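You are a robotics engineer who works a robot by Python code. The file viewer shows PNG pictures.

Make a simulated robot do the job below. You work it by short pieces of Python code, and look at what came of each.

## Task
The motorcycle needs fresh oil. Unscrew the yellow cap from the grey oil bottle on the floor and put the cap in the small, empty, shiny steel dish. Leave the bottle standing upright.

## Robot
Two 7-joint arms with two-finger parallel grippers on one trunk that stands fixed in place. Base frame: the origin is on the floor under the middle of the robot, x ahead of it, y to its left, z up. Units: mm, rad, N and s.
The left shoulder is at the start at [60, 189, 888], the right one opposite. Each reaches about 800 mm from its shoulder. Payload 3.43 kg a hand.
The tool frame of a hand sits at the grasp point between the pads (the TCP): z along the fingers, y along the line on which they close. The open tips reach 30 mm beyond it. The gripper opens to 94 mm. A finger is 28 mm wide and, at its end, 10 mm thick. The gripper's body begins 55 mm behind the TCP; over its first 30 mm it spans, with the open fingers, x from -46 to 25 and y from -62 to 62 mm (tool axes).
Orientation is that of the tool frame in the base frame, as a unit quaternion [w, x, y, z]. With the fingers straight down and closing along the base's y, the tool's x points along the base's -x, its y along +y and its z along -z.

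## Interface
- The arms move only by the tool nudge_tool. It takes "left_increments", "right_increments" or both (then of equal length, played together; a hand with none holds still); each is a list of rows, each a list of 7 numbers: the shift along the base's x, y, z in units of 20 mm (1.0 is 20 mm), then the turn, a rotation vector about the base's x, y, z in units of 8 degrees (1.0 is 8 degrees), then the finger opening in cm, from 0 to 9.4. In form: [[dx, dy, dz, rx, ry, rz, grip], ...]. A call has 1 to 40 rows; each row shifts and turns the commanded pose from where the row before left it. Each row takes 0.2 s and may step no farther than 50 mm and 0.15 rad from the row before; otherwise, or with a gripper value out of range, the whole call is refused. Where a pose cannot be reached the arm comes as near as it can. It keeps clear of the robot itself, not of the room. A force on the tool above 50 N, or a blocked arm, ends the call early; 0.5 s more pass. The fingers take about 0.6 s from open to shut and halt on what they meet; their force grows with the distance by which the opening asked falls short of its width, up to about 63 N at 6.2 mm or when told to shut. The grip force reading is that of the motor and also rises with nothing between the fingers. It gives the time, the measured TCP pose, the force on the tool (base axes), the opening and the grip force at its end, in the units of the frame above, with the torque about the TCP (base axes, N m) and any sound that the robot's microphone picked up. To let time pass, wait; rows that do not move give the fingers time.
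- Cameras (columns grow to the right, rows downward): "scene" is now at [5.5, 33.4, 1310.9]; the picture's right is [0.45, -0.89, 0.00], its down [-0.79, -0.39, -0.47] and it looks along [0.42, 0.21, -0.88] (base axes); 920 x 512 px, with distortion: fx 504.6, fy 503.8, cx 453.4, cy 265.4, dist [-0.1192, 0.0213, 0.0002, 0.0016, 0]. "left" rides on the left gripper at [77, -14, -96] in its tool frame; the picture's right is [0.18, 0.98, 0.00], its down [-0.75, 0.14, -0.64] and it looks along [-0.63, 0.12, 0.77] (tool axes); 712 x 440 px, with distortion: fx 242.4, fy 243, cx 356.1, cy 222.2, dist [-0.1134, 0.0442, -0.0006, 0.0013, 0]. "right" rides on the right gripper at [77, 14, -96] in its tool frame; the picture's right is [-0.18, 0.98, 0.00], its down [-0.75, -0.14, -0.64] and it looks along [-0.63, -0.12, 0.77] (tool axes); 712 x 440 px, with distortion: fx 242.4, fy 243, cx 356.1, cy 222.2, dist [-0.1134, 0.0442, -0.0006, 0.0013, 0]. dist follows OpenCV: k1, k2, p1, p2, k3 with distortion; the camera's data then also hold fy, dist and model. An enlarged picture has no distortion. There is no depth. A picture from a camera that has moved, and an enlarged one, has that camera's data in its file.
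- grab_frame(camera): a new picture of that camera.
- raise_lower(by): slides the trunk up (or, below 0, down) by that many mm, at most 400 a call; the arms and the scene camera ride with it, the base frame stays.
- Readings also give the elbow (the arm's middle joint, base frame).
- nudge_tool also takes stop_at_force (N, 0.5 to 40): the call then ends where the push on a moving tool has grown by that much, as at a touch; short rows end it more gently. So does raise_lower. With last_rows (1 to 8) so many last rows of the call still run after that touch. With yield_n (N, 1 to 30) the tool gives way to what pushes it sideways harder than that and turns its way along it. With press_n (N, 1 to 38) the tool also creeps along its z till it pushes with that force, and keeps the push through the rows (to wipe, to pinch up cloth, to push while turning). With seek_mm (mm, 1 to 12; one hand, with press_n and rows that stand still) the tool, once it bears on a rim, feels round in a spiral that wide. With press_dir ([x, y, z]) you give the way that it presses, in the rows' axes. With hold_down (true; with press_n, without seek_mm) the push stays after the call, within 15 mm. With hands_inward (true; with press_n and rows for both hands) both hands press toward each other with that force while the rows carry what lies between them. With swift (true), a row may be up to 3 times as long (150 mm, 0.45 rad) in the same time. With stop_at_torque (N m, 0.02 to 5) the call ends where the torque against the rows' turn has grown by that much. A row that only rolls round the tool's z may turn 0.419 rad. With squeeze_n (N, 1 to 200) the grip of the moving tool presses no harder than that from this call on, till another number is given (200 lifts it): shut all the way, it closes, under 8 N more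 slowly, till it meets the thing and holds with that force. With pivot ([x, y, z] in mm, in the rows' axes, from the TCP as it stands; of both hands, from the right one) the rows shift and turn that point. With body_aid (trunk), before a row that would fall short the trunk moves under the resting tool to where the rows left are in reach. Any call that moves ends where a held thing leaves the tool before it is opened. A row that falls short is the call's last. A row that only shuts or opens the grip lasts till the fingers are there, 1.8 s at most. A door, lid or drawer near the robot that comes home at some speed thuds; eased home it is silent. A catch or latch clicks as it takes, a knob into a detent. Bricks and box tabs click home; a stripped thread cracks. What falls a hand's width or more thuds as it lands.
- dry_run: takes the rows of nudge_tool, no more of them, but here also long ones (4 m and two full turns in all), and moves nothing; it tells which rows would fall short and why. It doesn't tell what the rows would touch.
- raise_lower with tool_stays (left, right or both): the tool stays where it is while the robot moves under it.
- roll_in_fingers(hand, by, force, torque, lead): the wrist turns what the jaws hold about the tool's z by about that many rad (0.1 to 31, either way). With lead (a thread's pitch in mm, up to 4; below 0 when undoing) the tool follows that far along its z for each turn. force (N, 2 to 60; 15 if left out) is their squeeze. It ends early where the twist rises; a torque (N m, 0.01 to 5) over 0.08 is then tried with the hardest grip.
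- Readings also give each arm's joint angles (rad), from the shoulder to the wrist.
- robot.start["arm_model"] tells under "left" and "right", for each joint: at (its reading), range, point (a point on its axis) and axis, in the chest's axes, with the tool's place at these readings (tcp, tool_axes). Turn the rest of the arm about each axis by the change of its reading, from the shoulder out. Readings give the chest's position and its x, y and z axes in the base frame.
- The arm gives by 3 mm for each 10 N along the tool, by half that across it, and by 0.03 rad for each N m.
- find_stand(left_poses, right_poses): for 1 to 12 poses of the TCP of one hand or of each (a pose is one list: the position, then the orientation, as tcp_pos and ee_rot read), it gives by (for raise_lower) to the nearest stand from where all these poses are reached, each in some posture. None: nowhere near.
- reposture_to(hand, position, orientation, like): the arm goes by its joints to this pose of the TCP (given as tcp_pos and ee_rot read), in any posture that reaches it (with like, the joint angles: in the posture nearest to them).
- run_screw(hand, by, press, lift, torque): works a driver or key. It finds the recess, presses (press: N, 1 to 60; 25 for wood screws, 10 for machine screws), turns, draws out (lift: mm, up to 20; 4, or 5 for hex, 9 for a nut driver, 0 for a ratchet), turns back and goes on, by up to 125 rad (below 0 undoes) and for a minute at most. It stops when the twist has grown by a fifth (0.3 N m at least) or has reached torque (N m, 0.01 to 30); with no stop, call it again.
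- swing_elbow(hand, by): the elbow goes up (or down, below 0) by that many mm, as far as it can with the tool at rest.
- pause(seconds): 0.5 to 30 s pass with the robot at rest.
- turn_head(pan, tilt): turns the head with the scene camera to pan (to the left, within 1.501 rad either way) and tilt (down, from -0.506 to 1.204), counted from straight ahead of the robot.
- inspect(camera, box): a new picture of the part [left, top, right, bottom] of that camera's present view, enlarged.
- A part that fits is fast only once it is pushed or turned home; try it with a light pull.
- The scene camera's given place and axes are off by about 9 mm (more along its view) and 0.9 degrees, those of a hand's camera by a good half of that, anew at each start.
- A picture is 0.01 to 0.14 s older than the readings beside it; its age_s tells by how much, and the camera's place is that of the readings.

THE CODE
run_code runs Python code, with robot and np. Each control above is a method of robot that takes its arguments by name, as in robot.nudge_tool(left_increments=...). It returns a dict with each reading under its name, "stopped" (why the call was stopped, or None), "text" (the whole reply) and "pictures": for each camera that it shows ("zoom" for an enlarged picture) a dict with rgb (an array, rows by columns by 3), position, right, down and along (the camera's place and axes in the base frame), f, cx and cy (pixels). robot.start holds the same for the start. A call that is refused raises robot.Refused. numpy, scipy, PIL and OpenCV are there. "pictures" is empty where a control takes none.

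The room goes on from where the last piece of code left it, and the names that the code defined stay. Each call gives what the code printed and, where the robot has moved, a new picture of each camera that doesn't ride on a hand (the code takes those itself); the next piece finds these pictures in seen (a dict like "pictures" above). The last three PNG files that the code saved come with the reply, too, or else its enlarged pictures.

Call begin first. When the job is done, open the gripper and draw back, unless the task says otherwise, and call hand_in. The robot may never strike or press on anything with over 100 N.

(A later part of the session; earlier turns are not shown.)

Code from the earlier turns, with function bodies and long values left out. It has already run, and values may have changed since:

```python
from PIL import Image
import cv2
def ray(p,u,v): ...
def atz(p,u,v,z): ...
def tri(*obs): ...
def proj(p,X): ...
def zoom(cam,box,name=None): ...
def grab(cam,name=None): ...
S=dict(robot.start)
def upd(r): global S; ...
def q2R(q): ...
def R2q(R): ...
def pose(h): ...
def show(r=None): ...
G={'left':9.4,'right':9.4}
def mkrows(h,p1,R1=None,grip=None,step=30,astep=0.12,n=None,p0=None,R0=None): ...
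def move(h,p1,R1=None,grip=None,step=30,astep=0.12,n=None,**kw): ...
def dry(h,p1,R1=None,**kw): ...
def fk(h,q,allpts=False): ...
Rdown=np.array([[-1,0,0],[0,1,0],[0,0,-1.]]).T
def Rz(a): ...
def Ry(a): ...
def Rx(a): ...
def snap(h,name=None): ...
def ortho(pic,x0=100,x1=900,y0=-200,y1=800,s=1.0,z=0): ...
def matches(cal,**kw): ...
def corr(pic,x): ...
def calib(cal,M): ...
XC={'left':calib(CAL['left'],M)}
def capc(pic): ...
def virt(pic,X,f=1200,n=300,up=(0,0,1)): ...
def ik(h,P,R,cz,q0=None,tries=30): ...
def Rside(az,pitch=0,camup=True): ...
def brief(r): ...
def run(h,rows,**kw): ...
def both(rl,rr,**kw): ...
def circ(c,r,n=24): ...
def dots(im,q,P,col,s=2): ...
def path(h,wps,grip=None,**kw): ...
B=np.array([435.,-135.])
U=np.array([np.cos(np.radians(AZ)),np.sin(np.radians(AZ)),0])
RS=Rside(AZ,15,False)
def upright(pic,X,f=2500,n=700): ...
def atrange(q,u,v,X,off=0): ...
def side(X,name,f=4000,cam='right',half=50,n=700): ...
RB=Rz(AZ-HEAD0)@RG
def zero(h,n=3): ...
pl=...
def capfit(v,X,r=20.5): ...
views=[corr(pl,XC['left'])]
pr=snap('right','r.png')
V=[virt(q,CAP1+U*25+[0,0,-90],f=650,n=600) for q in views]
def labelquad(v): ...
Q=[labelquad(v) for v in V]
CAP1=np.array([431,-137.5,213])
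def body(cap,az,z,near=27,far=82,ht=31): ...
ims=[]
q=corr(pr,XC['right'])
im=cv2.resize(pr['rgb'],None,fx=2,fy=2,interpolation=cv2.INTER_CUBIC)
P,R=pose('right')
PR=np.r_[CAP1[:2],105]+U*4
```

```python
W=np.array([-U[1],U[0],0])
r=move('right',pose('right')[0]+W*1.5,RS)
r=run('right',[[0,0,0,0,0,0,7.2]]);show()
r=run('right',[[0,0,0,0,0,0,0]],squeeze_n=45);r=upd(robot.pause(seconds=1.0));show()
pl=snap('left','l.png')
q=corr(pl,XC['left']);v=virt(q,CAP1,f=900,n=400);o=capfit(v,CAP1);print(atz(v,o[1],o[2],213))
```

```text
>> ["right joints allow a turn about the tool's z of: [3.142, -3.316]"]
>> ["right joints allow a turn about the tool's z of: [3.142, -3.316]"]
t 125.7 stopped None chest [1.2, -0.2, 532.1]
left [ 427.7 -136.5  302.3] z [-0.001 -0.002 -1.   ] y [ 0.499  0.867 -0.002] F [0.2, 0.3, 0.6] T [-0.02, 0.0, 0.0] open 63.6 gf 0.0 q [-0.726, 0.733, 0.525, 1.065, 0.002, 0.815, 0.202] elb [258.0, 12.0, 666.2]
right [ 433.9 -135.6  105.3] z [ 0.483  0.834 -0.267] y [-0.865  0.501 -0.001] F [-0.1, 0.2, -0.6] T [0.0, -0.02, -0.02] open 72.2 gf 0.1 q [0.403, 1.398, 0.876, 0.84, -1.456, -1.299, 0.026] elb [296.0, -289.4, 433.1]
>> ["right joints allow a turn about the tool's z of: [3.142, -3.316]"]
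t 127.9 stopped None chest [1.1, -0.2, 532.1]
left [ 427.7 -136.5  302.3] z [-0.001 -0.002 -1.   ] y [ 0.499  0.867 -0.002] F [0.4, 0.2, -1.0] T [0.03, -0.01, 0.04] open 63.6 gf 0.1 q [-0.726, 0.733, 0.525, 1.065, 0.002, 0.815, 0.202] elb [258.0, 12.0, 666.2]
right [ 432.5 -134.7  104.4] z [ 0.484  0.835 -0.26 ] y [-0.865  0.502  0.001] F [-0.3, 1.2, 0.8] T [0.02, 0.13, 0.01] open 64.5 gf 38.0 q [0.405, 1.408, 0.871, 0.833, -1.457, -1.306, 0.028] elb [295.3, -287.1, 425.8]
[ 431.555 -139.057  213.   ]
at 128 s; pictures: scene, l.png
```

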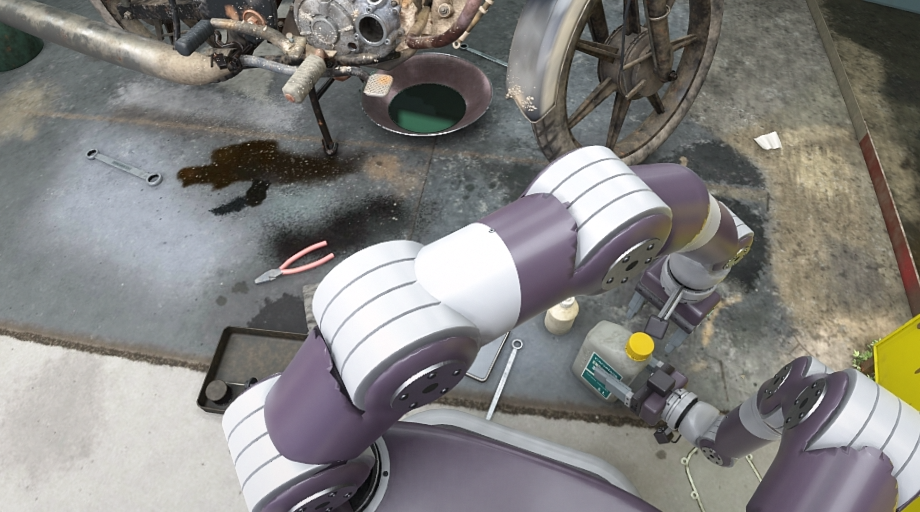

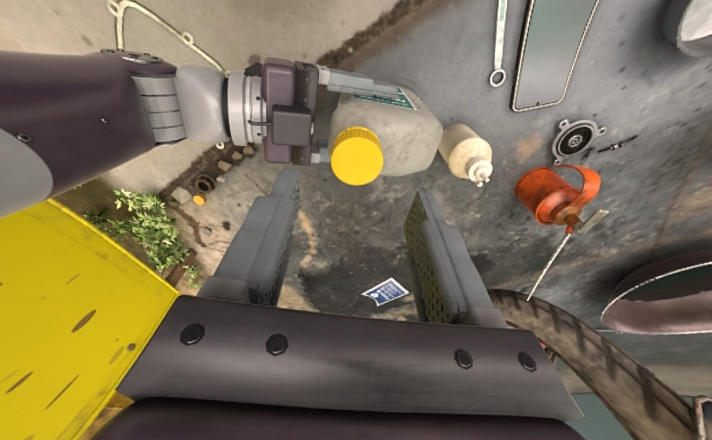

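```python
def run(h,rows,**kw):
    r=None
    for i in range(0,len(rows),40):
        r=upd(robot.nudge_tool(**{h+'_increments':rows[i:i+40]},**kw)); brief(r)
        G[h]=rows[min(i+39,len(rows)-1)][6]
        if r['stopped']: break
    return r
def brief(r):
    keep=[l for l in r['text'].split('\n') if not l.startswith(('time_s','left_','right_','trunk travel','chest','head pan','left joints allow','right joints allow'))]
    if keep: print('>>',keep)
obs=[]
for yaw in(-30,-100,-170):
    r=move('left',(431,-138,262),Rz(yaw)@Rdown,step=12,astep=0.14)
    q=corr(snap('left','l.png'),XC['left']);v=virt(q,CAP1,f=700,n=400);o=capfit(v,CAP1);obs.append(o)
    print(yaw,S['left_tcp_pos'],S['left_joint angles'],atz(v,o[1],o[2],213))
print(tri(*obs));show()
```

```text
-30 [429.9, -138.6, 261.5] [-0.724, 0.833, 0.531, 1.012, 0.002, 0.764, 0.201] [ 433.092 -138.803  213.   ]
-100 [430.5, -137.9, 260.7] [-0.721, 0.838, 0.52, 1.014, 0.003, 0.77, -1.025] [ 431.678 -139.408  213.   ]
-170 [430.1, -139.1, 263.1] [-0.719, 0.841, 0.513, 1.016, 0.007, 0.771, -2.26] [ 430.427 -139.003  213.   ]
(array([ 431.7, -138.4,  215.2]), [0.1, 0.2, 0.2])
t 135.4 stopped None chest [1.1, -0.2, 532.1]
left [ 430.1 -139.1  263.1] z [-0.006 -0.002 -1.   ] y [ 0.165 -0.986  0.001] F [0.9, 0.6, 0.3] T [-0.01, 0.01, -0.01] open 63.6 gf 0.2 q [-0.719, 0.841, 0.513, 1.016, 0.007, 0.771, -2.26] elb [273.1, 3.8, 637.5]
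right [ 432.5 -134.7  104.4] z [ 0.483  0.837 -0.258] y [-0.866  0.5    0.002] F [0.0, 1.3, 1.7] T [0.04, 0.11, -0.04] open 64.5 gf 38.3 q [0.405, 1.41, 0.871, 0.833, -1.457, -1.306, 0.028] elb [294.2, -292.7, 428.4]
at 135 s; pictures: scene, l.png
```

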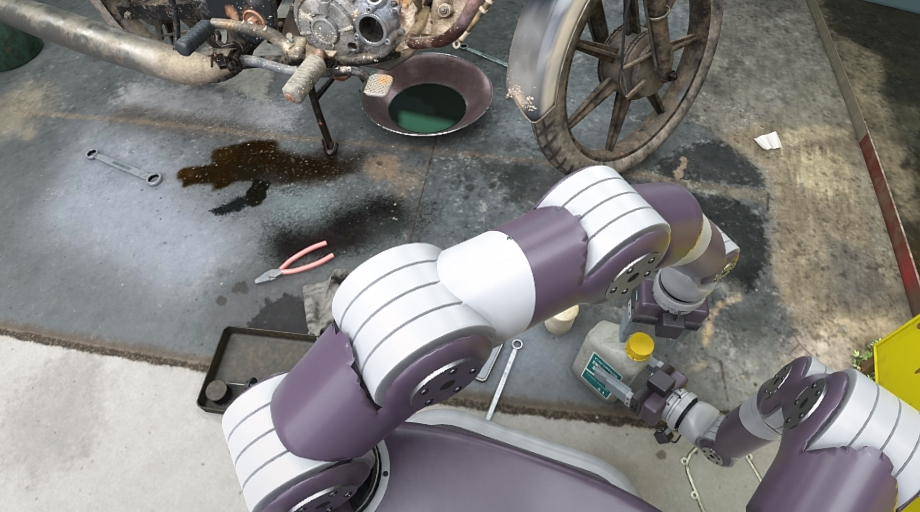

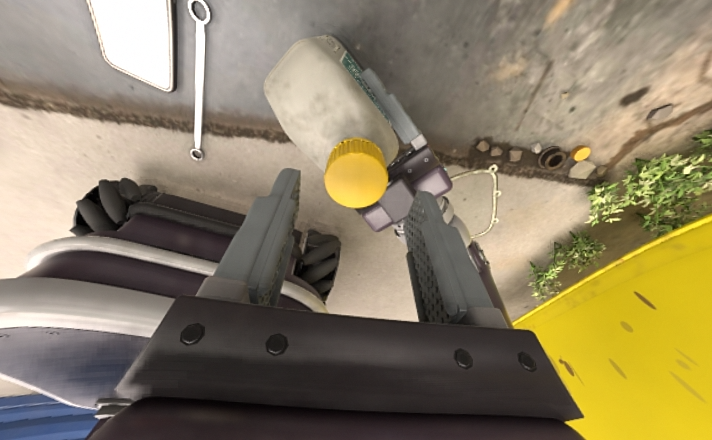

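```python
CAP1=np.array([431.7,-138.4,214])
yaw=-170
r=move('left',(431.7,-138.4,232),Rz(yaw)@Rdown,step=10,stop_at_force=6)
r=move('left',(431.7,-138.4,225),Rz(yaw)@Rdown,step=4,stop_at_force=6)
r=run('left',[[0,0,0,0,0,0,4.6]])
r=run('left',[[0,0,0,0,0,0,0]],squeeze_n=200);r=run('left',zero('left'));show()
def st():
    p,R=pose('left');p2,R2=pose('right')
    print('L',p,'yaw %.1f'%np.degrees(np.arctan2(-R[1,0],-R[0,0])),'F',S['left_ft_force'],'T',S['left_wrist_torque'],S['left_opening'],'| R',p2,'az %.1f'%np.degrees(np.arctan2(R2[1,2],R2[0,2])),'F',S['right_ft_force'],'T',S['right_wrist_torque'],S['right_opening'])
grab('left','a.png')
for i in range(5):
    r=run('left',[[0,0,0,0,0,2/8,0]]*2+zero('left',2));st()
    if abs(S['left_wrist_torque'][2])>2.5 or r['stopped']:break
grab('left','b.png');
```

```text
t 139.8 stopped None chest [1.1, -0.2, 532.1]
left [ 431.4 -137.8  225.4] z [ 0.002 -0.002 -1.   ] y [ 0.175 -0.985  0.002] F [-0.4, 1.2, 0.9] T [-0.04, 0.03, -0.03] open 39.4 gf 63.2 q [-0.721, 0.93, 0.52, 0.972, 0.003, 0.716, -2.248] elb [277.5, -2.2, 612.6]
right [ 432.6 -135.   104.4] z [ 0.483  0.836 -0.259] y [-0.866  0.501  0.002] F [1.6, -0.5, -0.2] T [0.01, 0.11, -0.01] open 64.5 gf 38.1 q [0.405, 1.41, 0.869, 0.831, -1.459, -1.306, 0.03] elb [291.9, -287.5, 428.4]
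L [ 431.6 -138.1  225.4] yaw -167.4 F [-0.5, 1.6, -0.1] T [-0.03, -0.06, -0.76] 39.4 | R [ 432.2 -136.5  105.8] az 61.0 F [0.3, -2.2, 0.7] T [0.05, 0.07, 0.59] 64.4
L [ 432.5 -138.7  226.9] yaw -163.4 F [-1.3, 2.5, 0.5] T [-0.04, -0.09, -0.94] 39.4 | R [ 432.2 -136.6  105.8] az 61.3 F [0.9, -4.2, -0.4] T [0.07, 0.11, 0.89] 63.8
L [ 432.5 -138.7  226.9] yaw -159.5 F [-1.2, 2.1, 0.5] T [-0.07, -0.04, -0.93] 39.4 | R [ 432.2 -136.7  105.8] az 61.4 F [0.9, -3.1, 0.3] T [0.08, 0.12, 0.84] 63.8
L [ 432.6 -138.6  227. ] yaw -155.2 F [-0.4, 3.8, 0.7] T [0.0, -0.18, -0.69] 39.4 | R [ 432.3 -136.6  105.9] az 61.2 F [1.0, -2.8, 0.5] T [0.13, 0.08, 0.71] 63.8
L [ 432.6 -138.5  227.1] yaw -151.0 F [-0.5, 2.8, 0.3] T [0.03, -0.21, -0.55] 39.4 | R [ 432.3 -136.4  105.9] az 60.9 F [1.2, -2.2, -0.9] T [0.09, 0.1, 0.54] 63.8
at 144 s; pictures: scene, a.png, b.png
```

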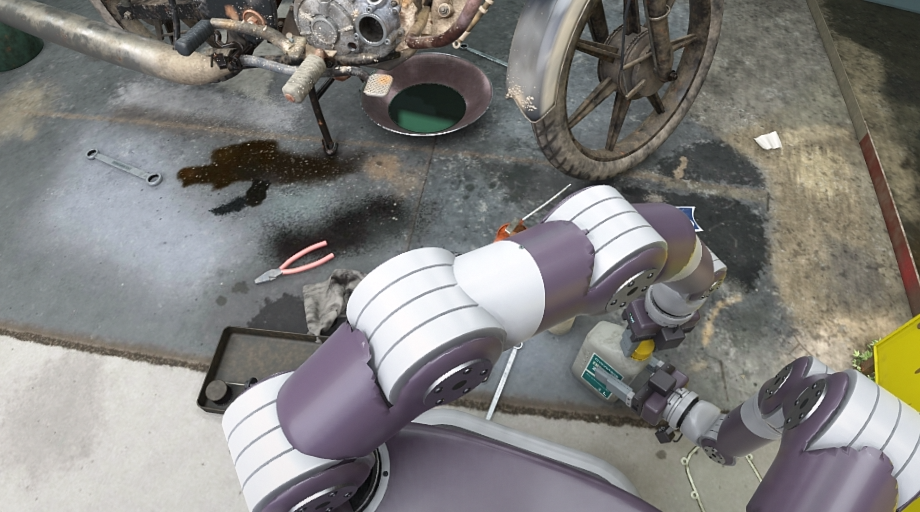

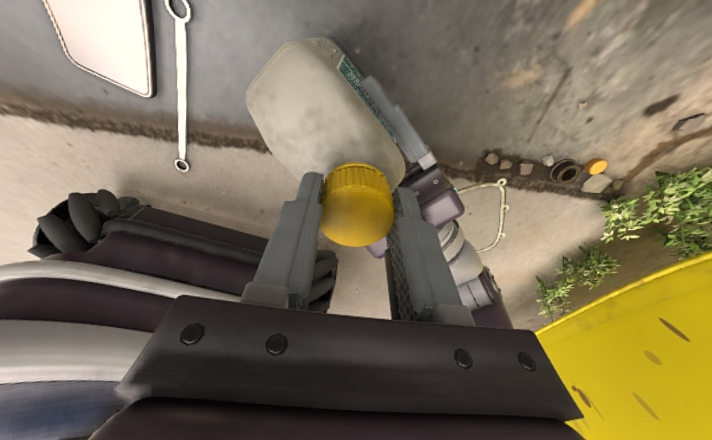

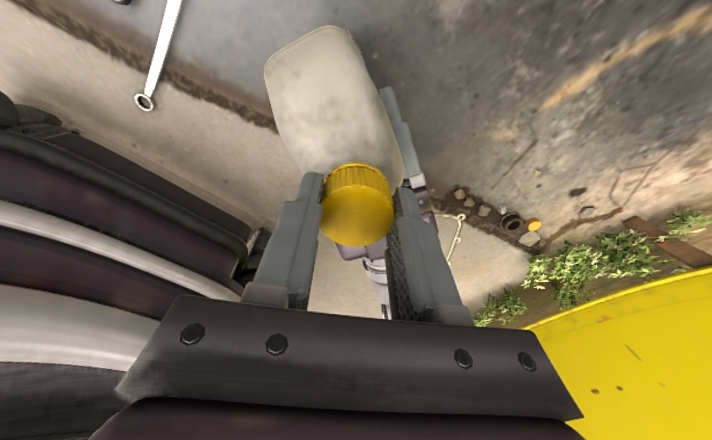

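```python
def unscrew(nchunks):
    for i in range(nchunks):
        if S['left_joint angles'][6]>2.3: break
        F=np.array(S['left_ft_force'])
        dz=0.27+np.clip(0.12*(F[2]+1.5),-0.6,0.6)
        dxy=np.clip(0.08*F[:2],-0.5,0.5)*(np.abs(F[:2])>1.5)
        r=run('left',[[dxy[0]/4/20,dxy[1]/4/20,dz/4/20,0,0,1,0]]*4+zero('left',3),stop_at_torque=1.0);st()
        if r['stopped'] or np.linalg.norm(S['left_ft_force'])>15: break
unscrew(9);print(S['left_joint angles'])
grab('left','l.png')
zoom('scene',[590,290,700,400],'z.png');
```

```text
L [ 432.7 -138.2  225.6] yaw -117.7 F [-0.4, 3.3, 0.9] T [0.06, -0.25, -0.01] 39.4 | R [ 432.6 -136.6  105.9] az 59.8 F [0.8, -2.2, 0.2] T [0.07, 0.17, 0.05] 63.8
L [ 432.2 -138.1  225.9] yaw -85.9 F [-0.6, -0.3, 0.8] T [0.0, -0.03, -0.02] 39.4 | R [ 432.4 -136.5  105.9] az 60.1 F [0.2, -1.0, 0.5] T [0.01, 0.01, 0.01] 63.8
L [ 431.2 -136.6  227.8] yaw -53.8 F [-0.2, -0.4, 0.4] T [0.11, -0.17, -0.01] 39.4 | R [ 432.2 -136.4  105.9] az 59.9 F [-1.5, 0.0, -0.1] T [0.02, -0.05, 0.02] 63.8
L [ 431.3 -136.8  228.2] yaw -21.8 F [-0.3, -0.8, 0.4] T [0.26, 0.01, -0.04] 39.4 | R [ 432.3 -136.3  105.9] az 59.9 F [-0.6, -0.2, 0.4] T [-0.04, -0.03, 0.06] 63.8
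L [ 430.9 -138.9  227.1] yaw 10.1 F [-0.6, -1.5, -0.5] T [0.22, 0.03, 0.01] 39.4 | R [ 432.3 -136.4  105.9] az 59.9 F [-0.9, 0.2, -0.1] T [-0.02, -0.06, 0.04] 63.8
L [ 431.1 -138.9  227.5] yaw 42.1 F [-0.4, -1.4, -0.7] T [0.2, 0.09, 0.03] 39.4 | R [ 432.4 -136.4  105.9] az 59.9 F [-1.0, -0.3, 0.2] T [-0.01, -0.05, 0.06] 63.8
L [ 431.9 -137.9  228.1] yaw 74.2 F [0.7, -1.2, 0.1] T [-0.01, 0.18, 0.05] 39.4 | R [ 432.3 -136.3  105.9] az 60.0 F [-0.8, -0.6, -0.8] T [0.01, -0.09, 0.03] 63.8
L [ 432.1 -137.9  228.5] yaw 106.1 F [1.3, 0.5, 0.2] T [-0.11, 0.25, -0.06] 39.4 | R [ 432.4 -136.3  105.8] az 59.9 F [-0.9, -1.3, 0.9] T [-0.01, -0.06, 0.01] 63.8
[-0.719, 0.941, 0.489, 0.984, 0.009, 0.731, 2.566]
at 156 s; pictures: scene, l.png, z.png
```

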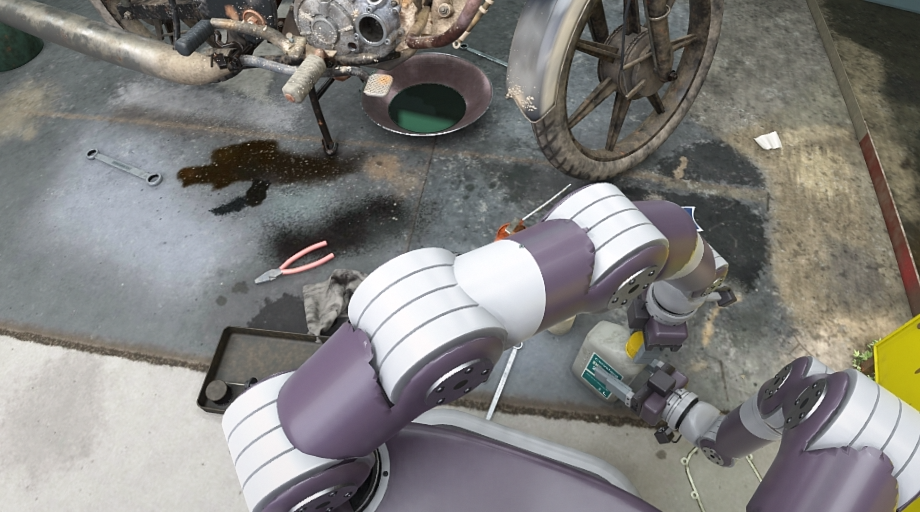

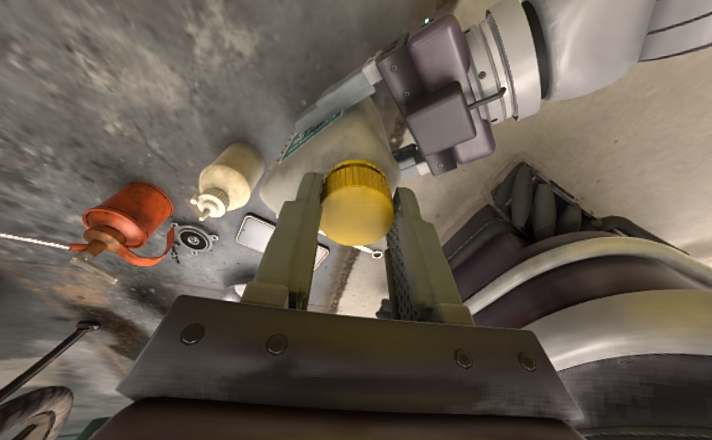

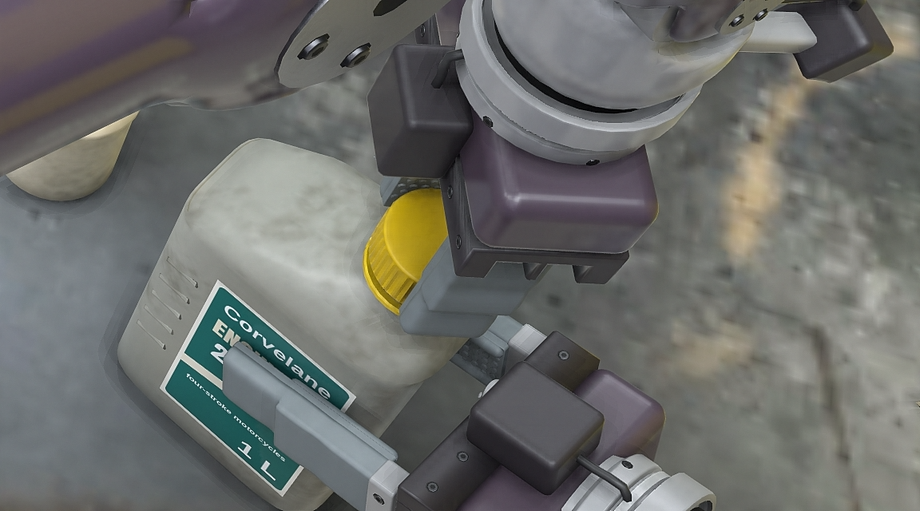

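```python
z0=pose('left')[0][2]
r=run('left',[[0,0,0.75/20,0,0,0,0]]*8,stop_at_force=4);st()
r=run('left',zero('left'));st()
grab('left','l.png');
```

```text
>> ["stopped in row 4 (left hand): the force on the tool changed by as much as was asked; the commanded pose now lies on the row's line, as far along as the tool got"]
L [ 432.2 -137.8  228.4] yaw 106.1 F [0.5, 0.5, -0.9] T [-0.05, 0.05, -0.03] 39.4 | R [ 432.4 -136.3  105.8] az 59.9 F [0.1, -0.3, -0.7] T [0.06, -0.02, 0.04] 63.8
L [ 432.2 -137.8  228.4] yaw 106.1 F [0.7, 0.1, -0.8] T [-0.05, 0.04, -0.01] 39.4 | R [ 432.4 -136.3  105.8] az 60.1 F [1.1, 0.9, 0.0] T [0.02, 0.03, -0.03] 63.8
at 158 s; pictures: scene, l.png
```

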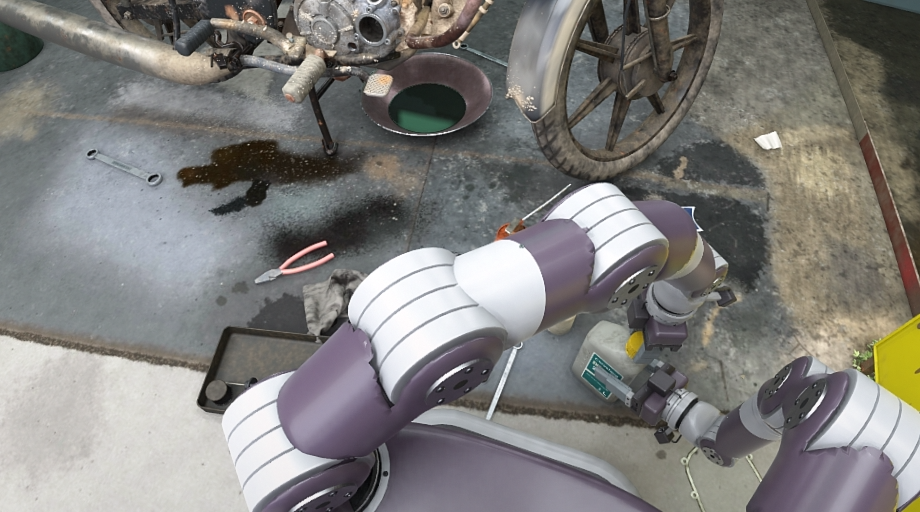

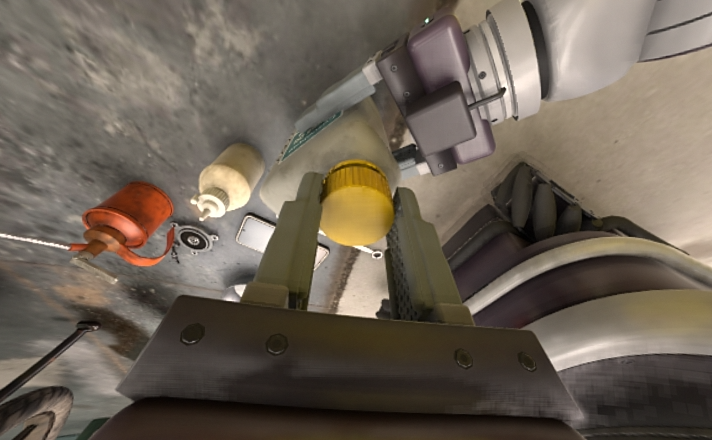

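```python
def rewind():
    p,R=pose('left')
    run('left',[[0,0,0,0,0,0,5.8]])
    n=int((S['left_joint angles'][6]+2.25)/np.radians(16))
    run('left',[[0,0,0,0,0,-2,5.8]]*n)
    yw=np.degrees(np.arctan2(-pose('left')[1][1,0],-pose('left')[1][0,0]))
    move('left',(431.7,-138.2,p[2]),Rz(yw)@Rdown)
    run('left',[[0,0,0,0,0,0,4.6]])
    run('left',[[0,0,0,0,0,0,0]],squeeze_n=30);run('left',zero('left'));st()
def pulltest():
    z0=pose('left')[0][2]
    r=run('left',[[0,0,0.75/20,0,0,0,0]]*8,stop_at_force=4)
    free=not r['stopped'];run('left',zero('left'));st();return free
rewind();grab('left','a.png')
free=False
for k in range(3):
    unscrew(3)
    free=pulltest()
    if free:break
print('free',free);grab('left','l.png');
```

```text
L [ 431.1 -139.7  229.7] yaw -166.1 F [-2.2, 3.2, 4.0] T [-0.07, -0.1, 0.02] 39.8 | R [ 432.5 -136.4  105.8] az 59.9 F [1.6, -2.3, 0.2] T [0.16, 0.12, 0.13] 63.8
L [ 430.8 -138.9  229.2] yaw -133.9 F [-0.7, -2.8, -0.1] T [-0.04, 0.0, -0.04] 39.8 | R [ 432.4 -136.1  106. ] az 59.8 F [0.3, 0.5, 0.9] T [-0.05, 0.06, 0.02] 63.8
L [ 431.7 -139.5  230.4] yaw -101.6 F [-0.5, -2.5, 2.5] T [-0.01, -0.02, -0.06] 39.8 | R [ 432.3 -136.2  105.9] az 59.9 F [0.0, 0.5, 0.3] T [0.0, 0.04, 0.01] 63.8
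L [ 431.8 -139.8  230.6] yaw -69.9 F [2.4, 0.7, 0.2] T [0.04, -0.04, -0.03] 39.8 | R [ 432.2 -136.2  105.9] az 59.8 F [-0.9, 0.4, -0.1] T [0.0, -0.04, -0.03] 63.8
L [ 432.1 -138.1  237.3] yaw -70.0 F [0.4, 0.2, -0.6] T [0.0, -0.02, 0.03] 39.8 | R [ 432.4 -136.3  105.8] az 59.9 F [0.3, 0.6, -1.2] T [-0.03, 0.1, 0.02] 63.8
free True
at 173 s; pictures: scene, a.png, l.png
```

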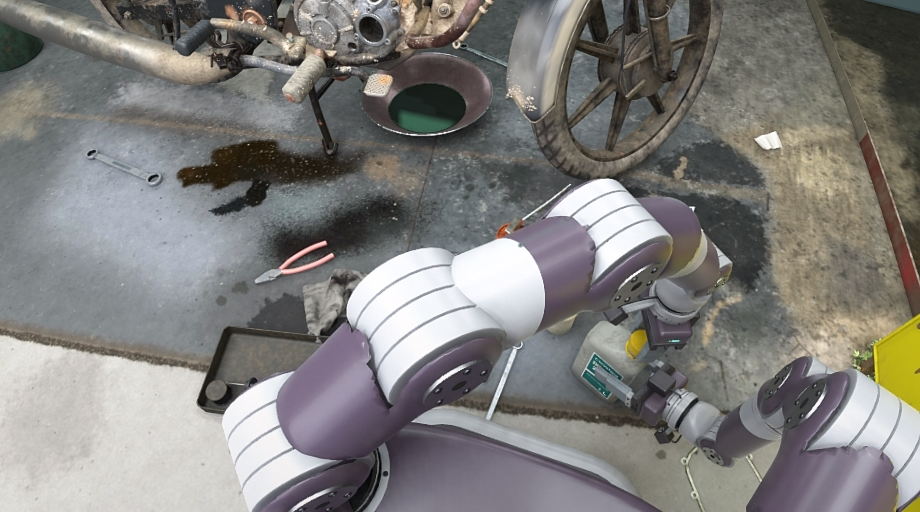

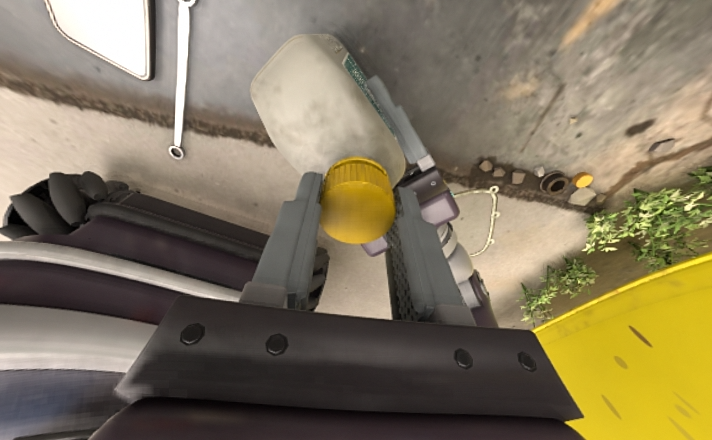

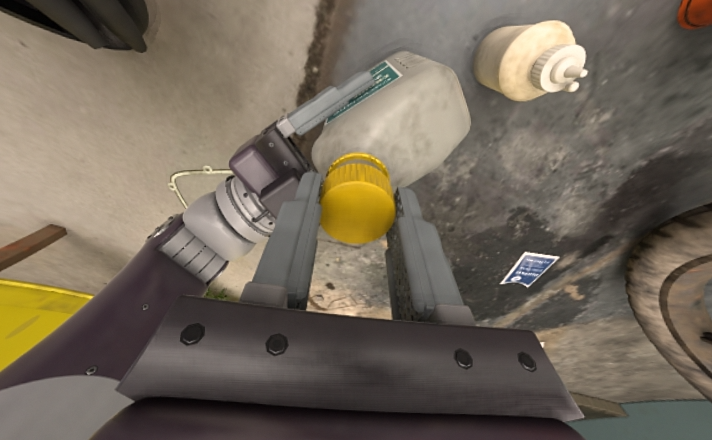

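```python
p,R=pose('left')
r=move('left',p+[0,0,24],R,step=3,stop_at_force=4);st()
if not r['stopped']:
    r=move('left',p+[0,0,65],R,step=12);st()
pl=grab('left','l.png')
zoom('scene',[590,290,700,400],'z.png');
uv=proj(corr(pl,XC['left']),CAP1)[0];zn=zoom('left',[uv[0]-80,uv[1]-50,uv[0]+80,uv[1]+70],'b.png')
```

```text
L [ 430.9 -139.9  260.5] yaw -69.9 F [0.2, -1.1, 0.0] T [0.0, -0.01, 0.03] 39.8 | R [ 432.4 -136.4  105.8] az 60.0 F [0.0, -1.4, -1.1] T [-0.05, 0.08, -0.02] 63.8
L [ 431.5 -137.7  303.5] yaw -69.9 F [-0.2, 0.1, -0.2] T [-0.04, -0.01, 0.0] 39.8 | R [ 432.4 -136.4  105.8] az 60.0 F [0.9, -0.3, -0.1] T [0.06, -0.04, -0.07] 63.8
at 176 s; pictures: scene, l.png, z.png, b.png
```

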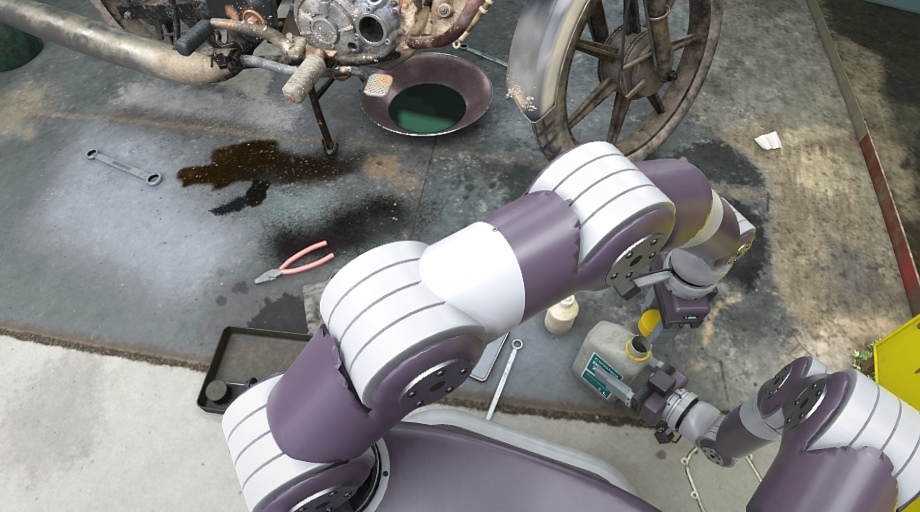

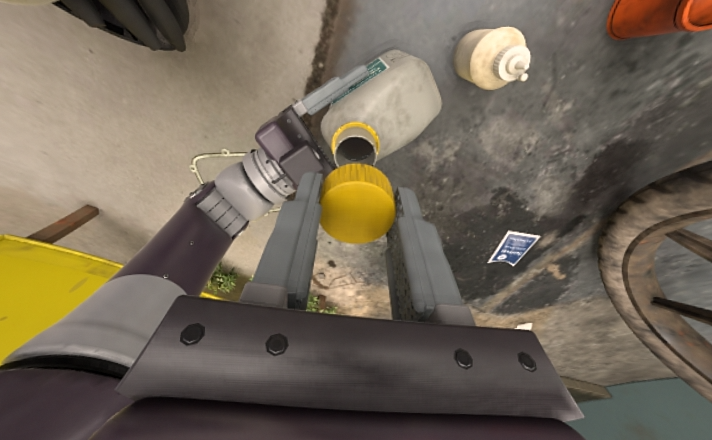

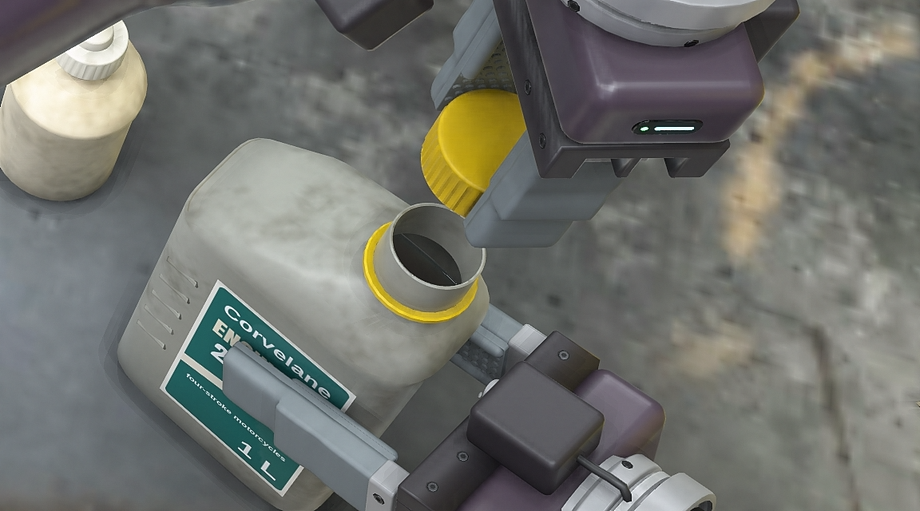

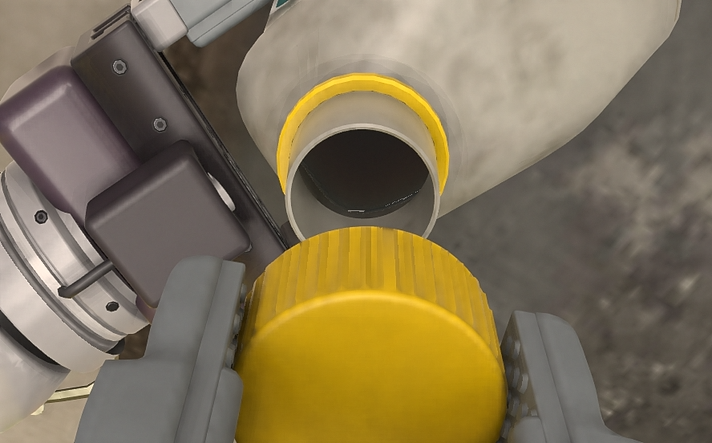

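```python
r=run('right',[[0,0,0,0,0,0,7.0]]);r=run('right',[[0,0,0,0,0,0,9.4]]);st()
p,R=pose('right')
r=move('right',p-U*95,R,step=8,stop_at_force=4);st()
r=move('right',(370,-255,215),RS,step=20)
grab('left','a.png')
DISH=np.array([451,301,3.])
r=run('left',path('left',[((430,-60,310),Rz(-50)@Rdown),((440,200,290),Rz(0)@Rdown),((451,301,200),Rz(15)@Rdown)],step=25));show()
pl=grab('left','l.png')
q=corr(pl,XC['left']);im=cv2.resize(pl['rgb'],None,fx=2,fy=2,interpolation=cv2.INTER_CUBIC)
dots(im,q,circ(DISH,55),(255,0,0));Image.fromarray(im).save('l.png')
```

```text
L [ 431.8 -138.   303.6] yaw -70.0 F [-0.3, -0.1, 0.0] T [0.0, -0.02, 0.0] 39.8 | R [ 432.4 -136.   106. ] az 59.8 F [0.1, -0.1, 0.3] T [0.03, -0.01, -0.02] 94.0
L [ 431.8 -138.   303.7] yaw -69.9 F [-0.6, 0.2, -0.3] T [0.0, 0.01, 0.03] 39.8 | R [ 384.8 -218.3  104.4] az 59.8 F [-0.9, -0.4, -0.9] T [-0.02, 0.02, -0.02] 94.0
t 187.8 stopped None chest [1.7, 0.8, 539.3]
left [451.2 300.3 200.1] z [ 0.  0. -1.] y [-0.258  0.966  0.   ] F [-1.0, 0.4, -0.1] T [0.01, 0.01, 0.0] open 39.8 gf 30.4 q [0.281, 0.752, 0.682, 1.314, 0.003, 0.391, -0.026] elb [318.5, 265.7, 642.9]
right [ 369.9 -254.9  215.3] z [ 0.483  0.837 -0.257] y [-0.866  0.5   -0.002] F [-0.2, -0.3, -0.2] T [0.03, -0.01, 0.0] open 94.0 gf 0.1 q [0.848, 0.99, 0.942, 1.162, -1.906, -1.326, 0.04] elb [240.6, -389.5, 536.0]
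at 188 s; pictures: scene, a.png, l.png
```

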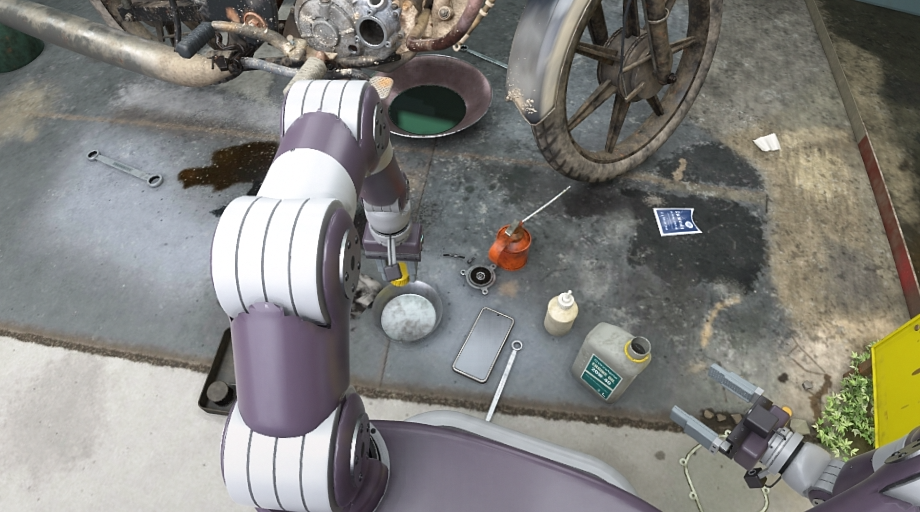

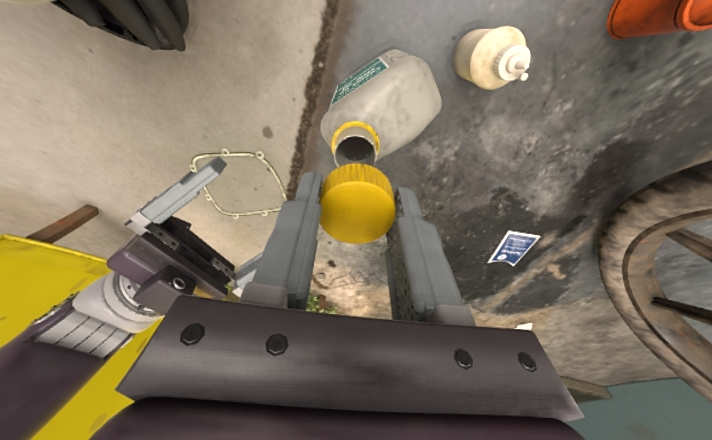

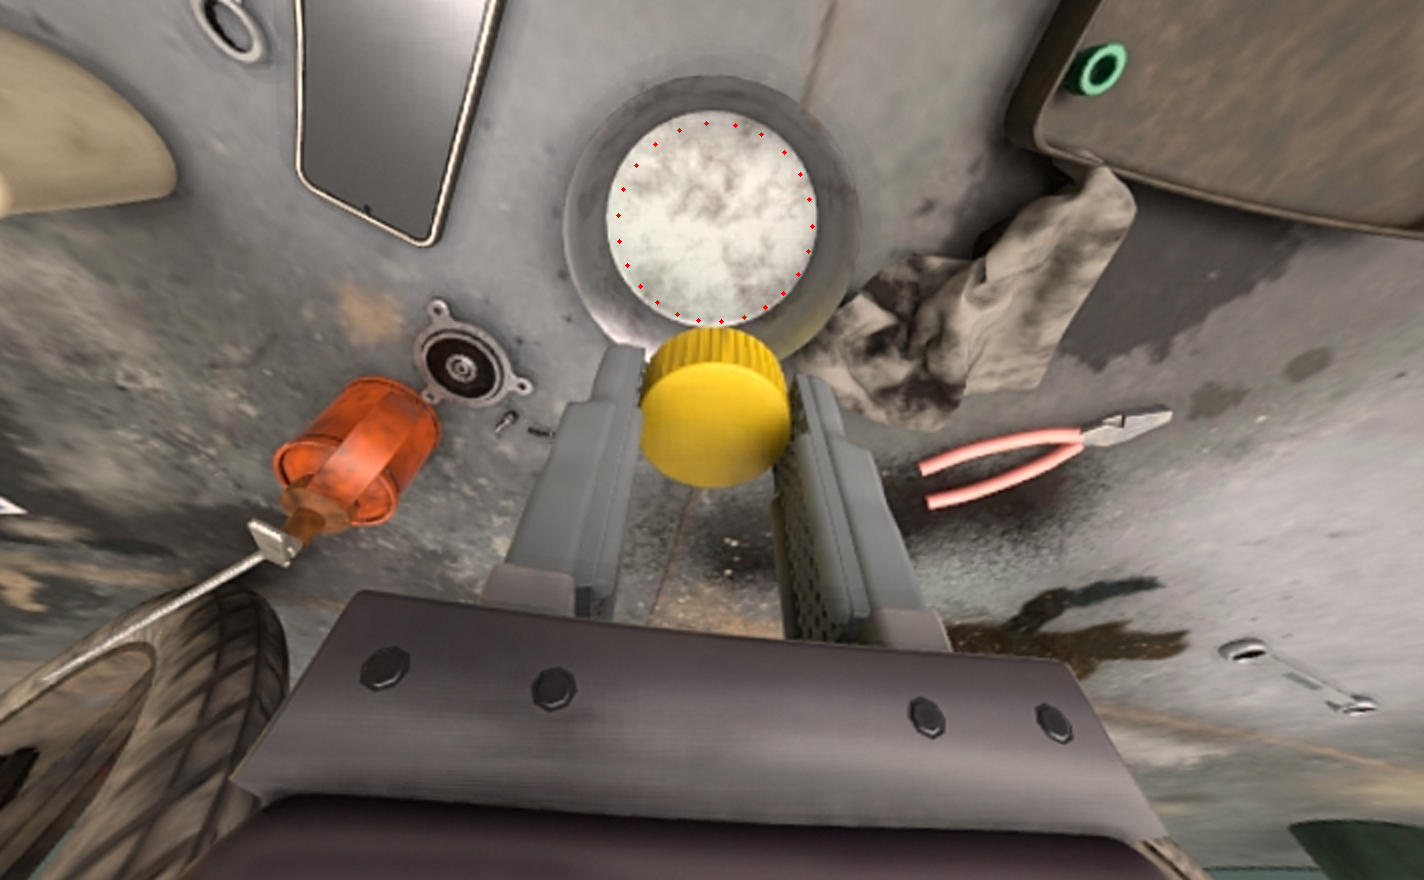

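```python
RD=Rz(15)@Rdown
r=move('left',(449,299,100),RD,step=20)
r=move('left',(449,299,55),RD,step=6,stop_at_force=4)
if not r['stopped']: r=move('left',(449,299,28),RD,step=1.5,stop_at_force=3)
r=run('left',zero('left'));st();grab('left','a.png');
```

```text
>> ["stopped in row 14 (left hand): the force on the tool changed by as much as was asked; the commanded pose now lies on the row's line, as far along as the tool got"]
L [450.7 299.7  36.6] yaw 14.9 F [-0.7, 0.2, 0.3] T [0.02, 0.0, -0.01] 39.8 | R [ 369.9 -254.9  215.2] az 59.9 F [0.5, 0.5, 0.3] T [0.0, -0.01, 0.02] 94.0
at 196 s; pictures: scene, a.png
```

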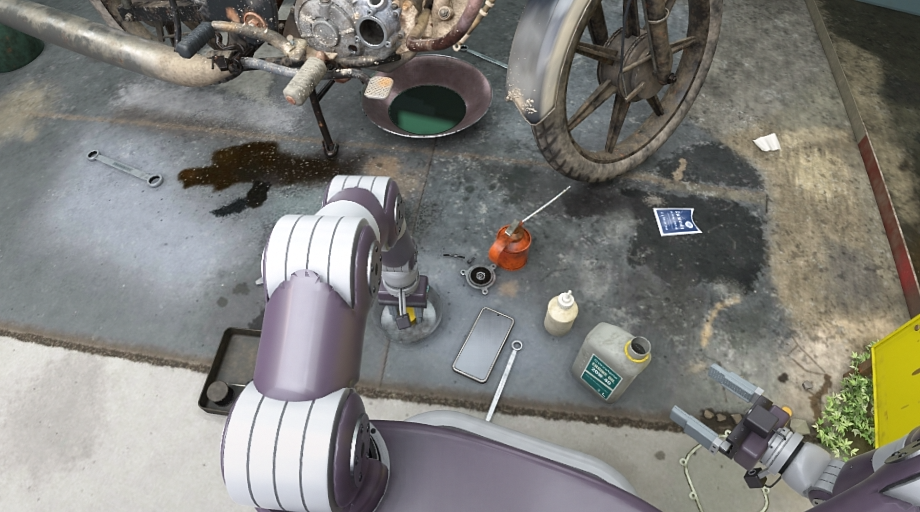

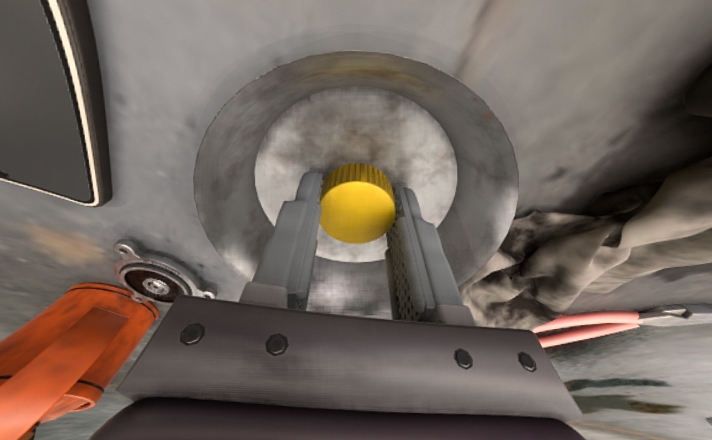

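```python
r=run('left',[[0,0,0,0,0,0,5.6]])
p,R=pose('left')
r=move('left',p+[0,0,60],R,step=10)
r=move('left',(449,299,220),RD,step=25);grab('left','a.png')
r=run('left',path('left',[((440,150,300),Rz(-10)@Ry(-7)@Rdown),((427.5,-134,290),RB)],step=30))
r=move('left',(427.5,-134,265),RB,step=10)
pl=snap('left');show()
NECK=np.array([431.7,-138.4,211.])
q=corr(pl,XC['left']);uv=proj(q,NECK)[0]
z=corr(zoom('left',[uv[0]-80,uv[1]-60,uv[0]+80,uv[1]+50]),XC['left'])
im=z['rgb'].copy();dots(im,z,circ(NECK,17.5),(255,0,0),1);dots(im,z,circ(NECK-[0,0,22],20.5),(0,0,255),1);Image.fromarray(im).save('b.png')
v=side(NECK,'c.png',f=1200,half=60)
im=v['rgb'].copy();dots(im,v,circ(NECK,17.5),(255,0,0),1)
P,R=pose('left');dots(im,v,[P+R@np.array([x,y,z]) for x in(-14,0,14) for y in(-28,28) for z in(20,30)],(0,255,0),1);Image.fromarray(im).save('c.png')
```

```text
t 204.6 stopped None chest [0.4, -1.2, 538.2]
left [ 428.7 -132.4  264. ] z [ 0.211 -0.124 -0.97 ] y [ 0.499  0.867 -0.002] F [-0.4, 0.0, 0.2] T [-0.02, 0.04, 0.0] open 55.9 gf 0.0 q [-0.737, 0.681, 0.62, 1.265, -0.15, 0.335, 0.353] elb [254.2, 11.1, 671.8]
right [ 369.9 -255.   215.1] z [ 0.485  0.836 -0.257] y [-0.865  0.501 -0.004] F [0.6, 1.1, 0.2] T [0.02, -0.01, 0.03] open 94.0 gf 0.1 q [0.846, 0.988, 0.942, 1.162, -1.906, -1.325, 0.04] elb [238.0, -390.6, 537.1]
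at 205 s; pictures: scene, a.png, b.png, c.png
```

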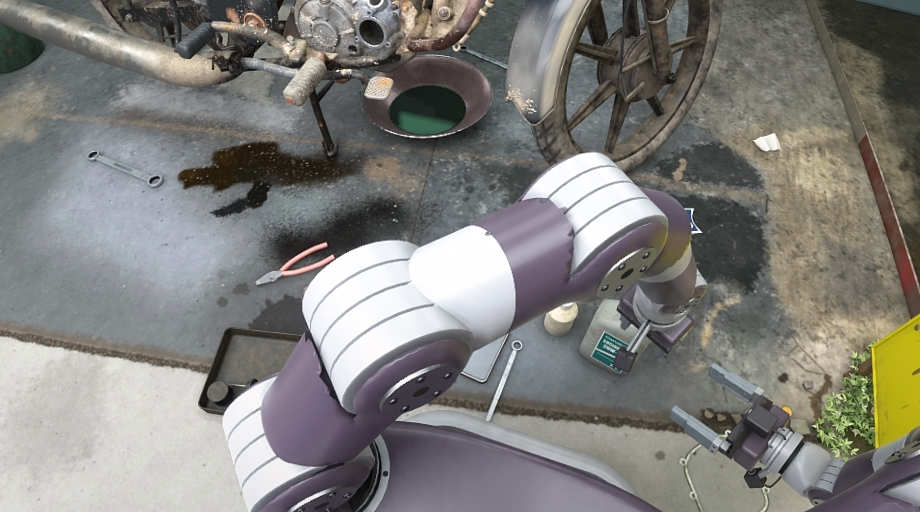

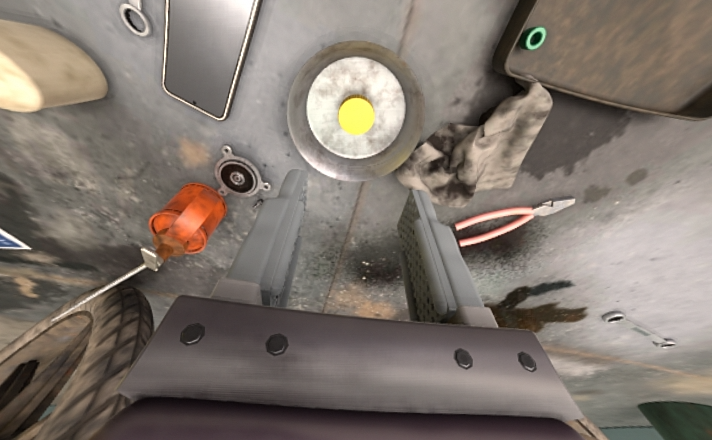

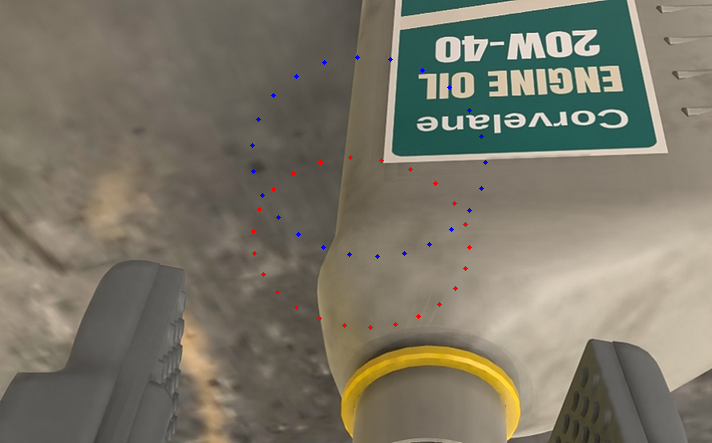

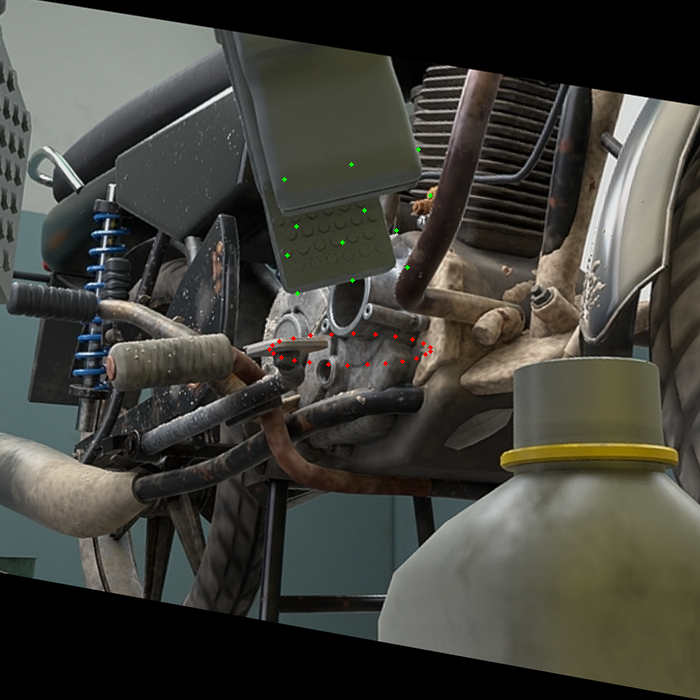

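```python
r=move('left',(427.5,-134,310),RB,step=10)
pa=snap('left','a.png')
r=upd(robot.pause(seconds=3));print(r['text'])
pb=snap('left','b.png')
print('diff',np.abs(pa['rgb'].astype(int)-pb['rgb']).mean())
grab('right','r.png');
```

```text
time_s: 209.6
left_tcp_pos: [429.1, -133.6, 308.4]
left_ee_rot: [0.119, 0.256, 0.959, -0.033]
left_ft_force: [-0.1, 0.7, -0.8]
left_mean force: [0.06, -0.11, 0.18]
left_wrist_torque: [-0.03, 0.01, 0.02]
left_opening: 55.9
left_finger_force: 0.0
left_joint angles: [-0.738, 0.579, 0.588, 1.316, -0.124, 0.415, 0.325]
left_elbow: [244.6, 25.9, 702.5]
right_tcp_pos: [369.9, -255.0, 215.1]
right_ee_rot: [0.529, -0.397, 0.686, 0.303]
right_ft_force: [0.2, 1.1, -1.6]
right_mean force: [0.18, -0.05, 0.01]
right_wrist_torque: [0.0, 0.02, 0.02]
right_opening: 94.0
right_finger_force: 0.0
right_joint angles: [0.846, 0.988, 0.942, 1.162, -1.906, -1.326, 0.04]
right_elbow: [238.0, -390.6, 537.1]
trunk travel left (down, up): [-111.0, 879.0]
chest position: [0.3, -1.2, 538.2]
chest axes: [[1.0, 0.0, -0.0014], [0.0, 1.0, 0.0017], [0.0014, -0.0017, 1.0]]
head pan, tilt: [0.351, 1.0]
diff 8.441462376574735
at 210 s; pictures: scene, a.png, b.png, r.png
```

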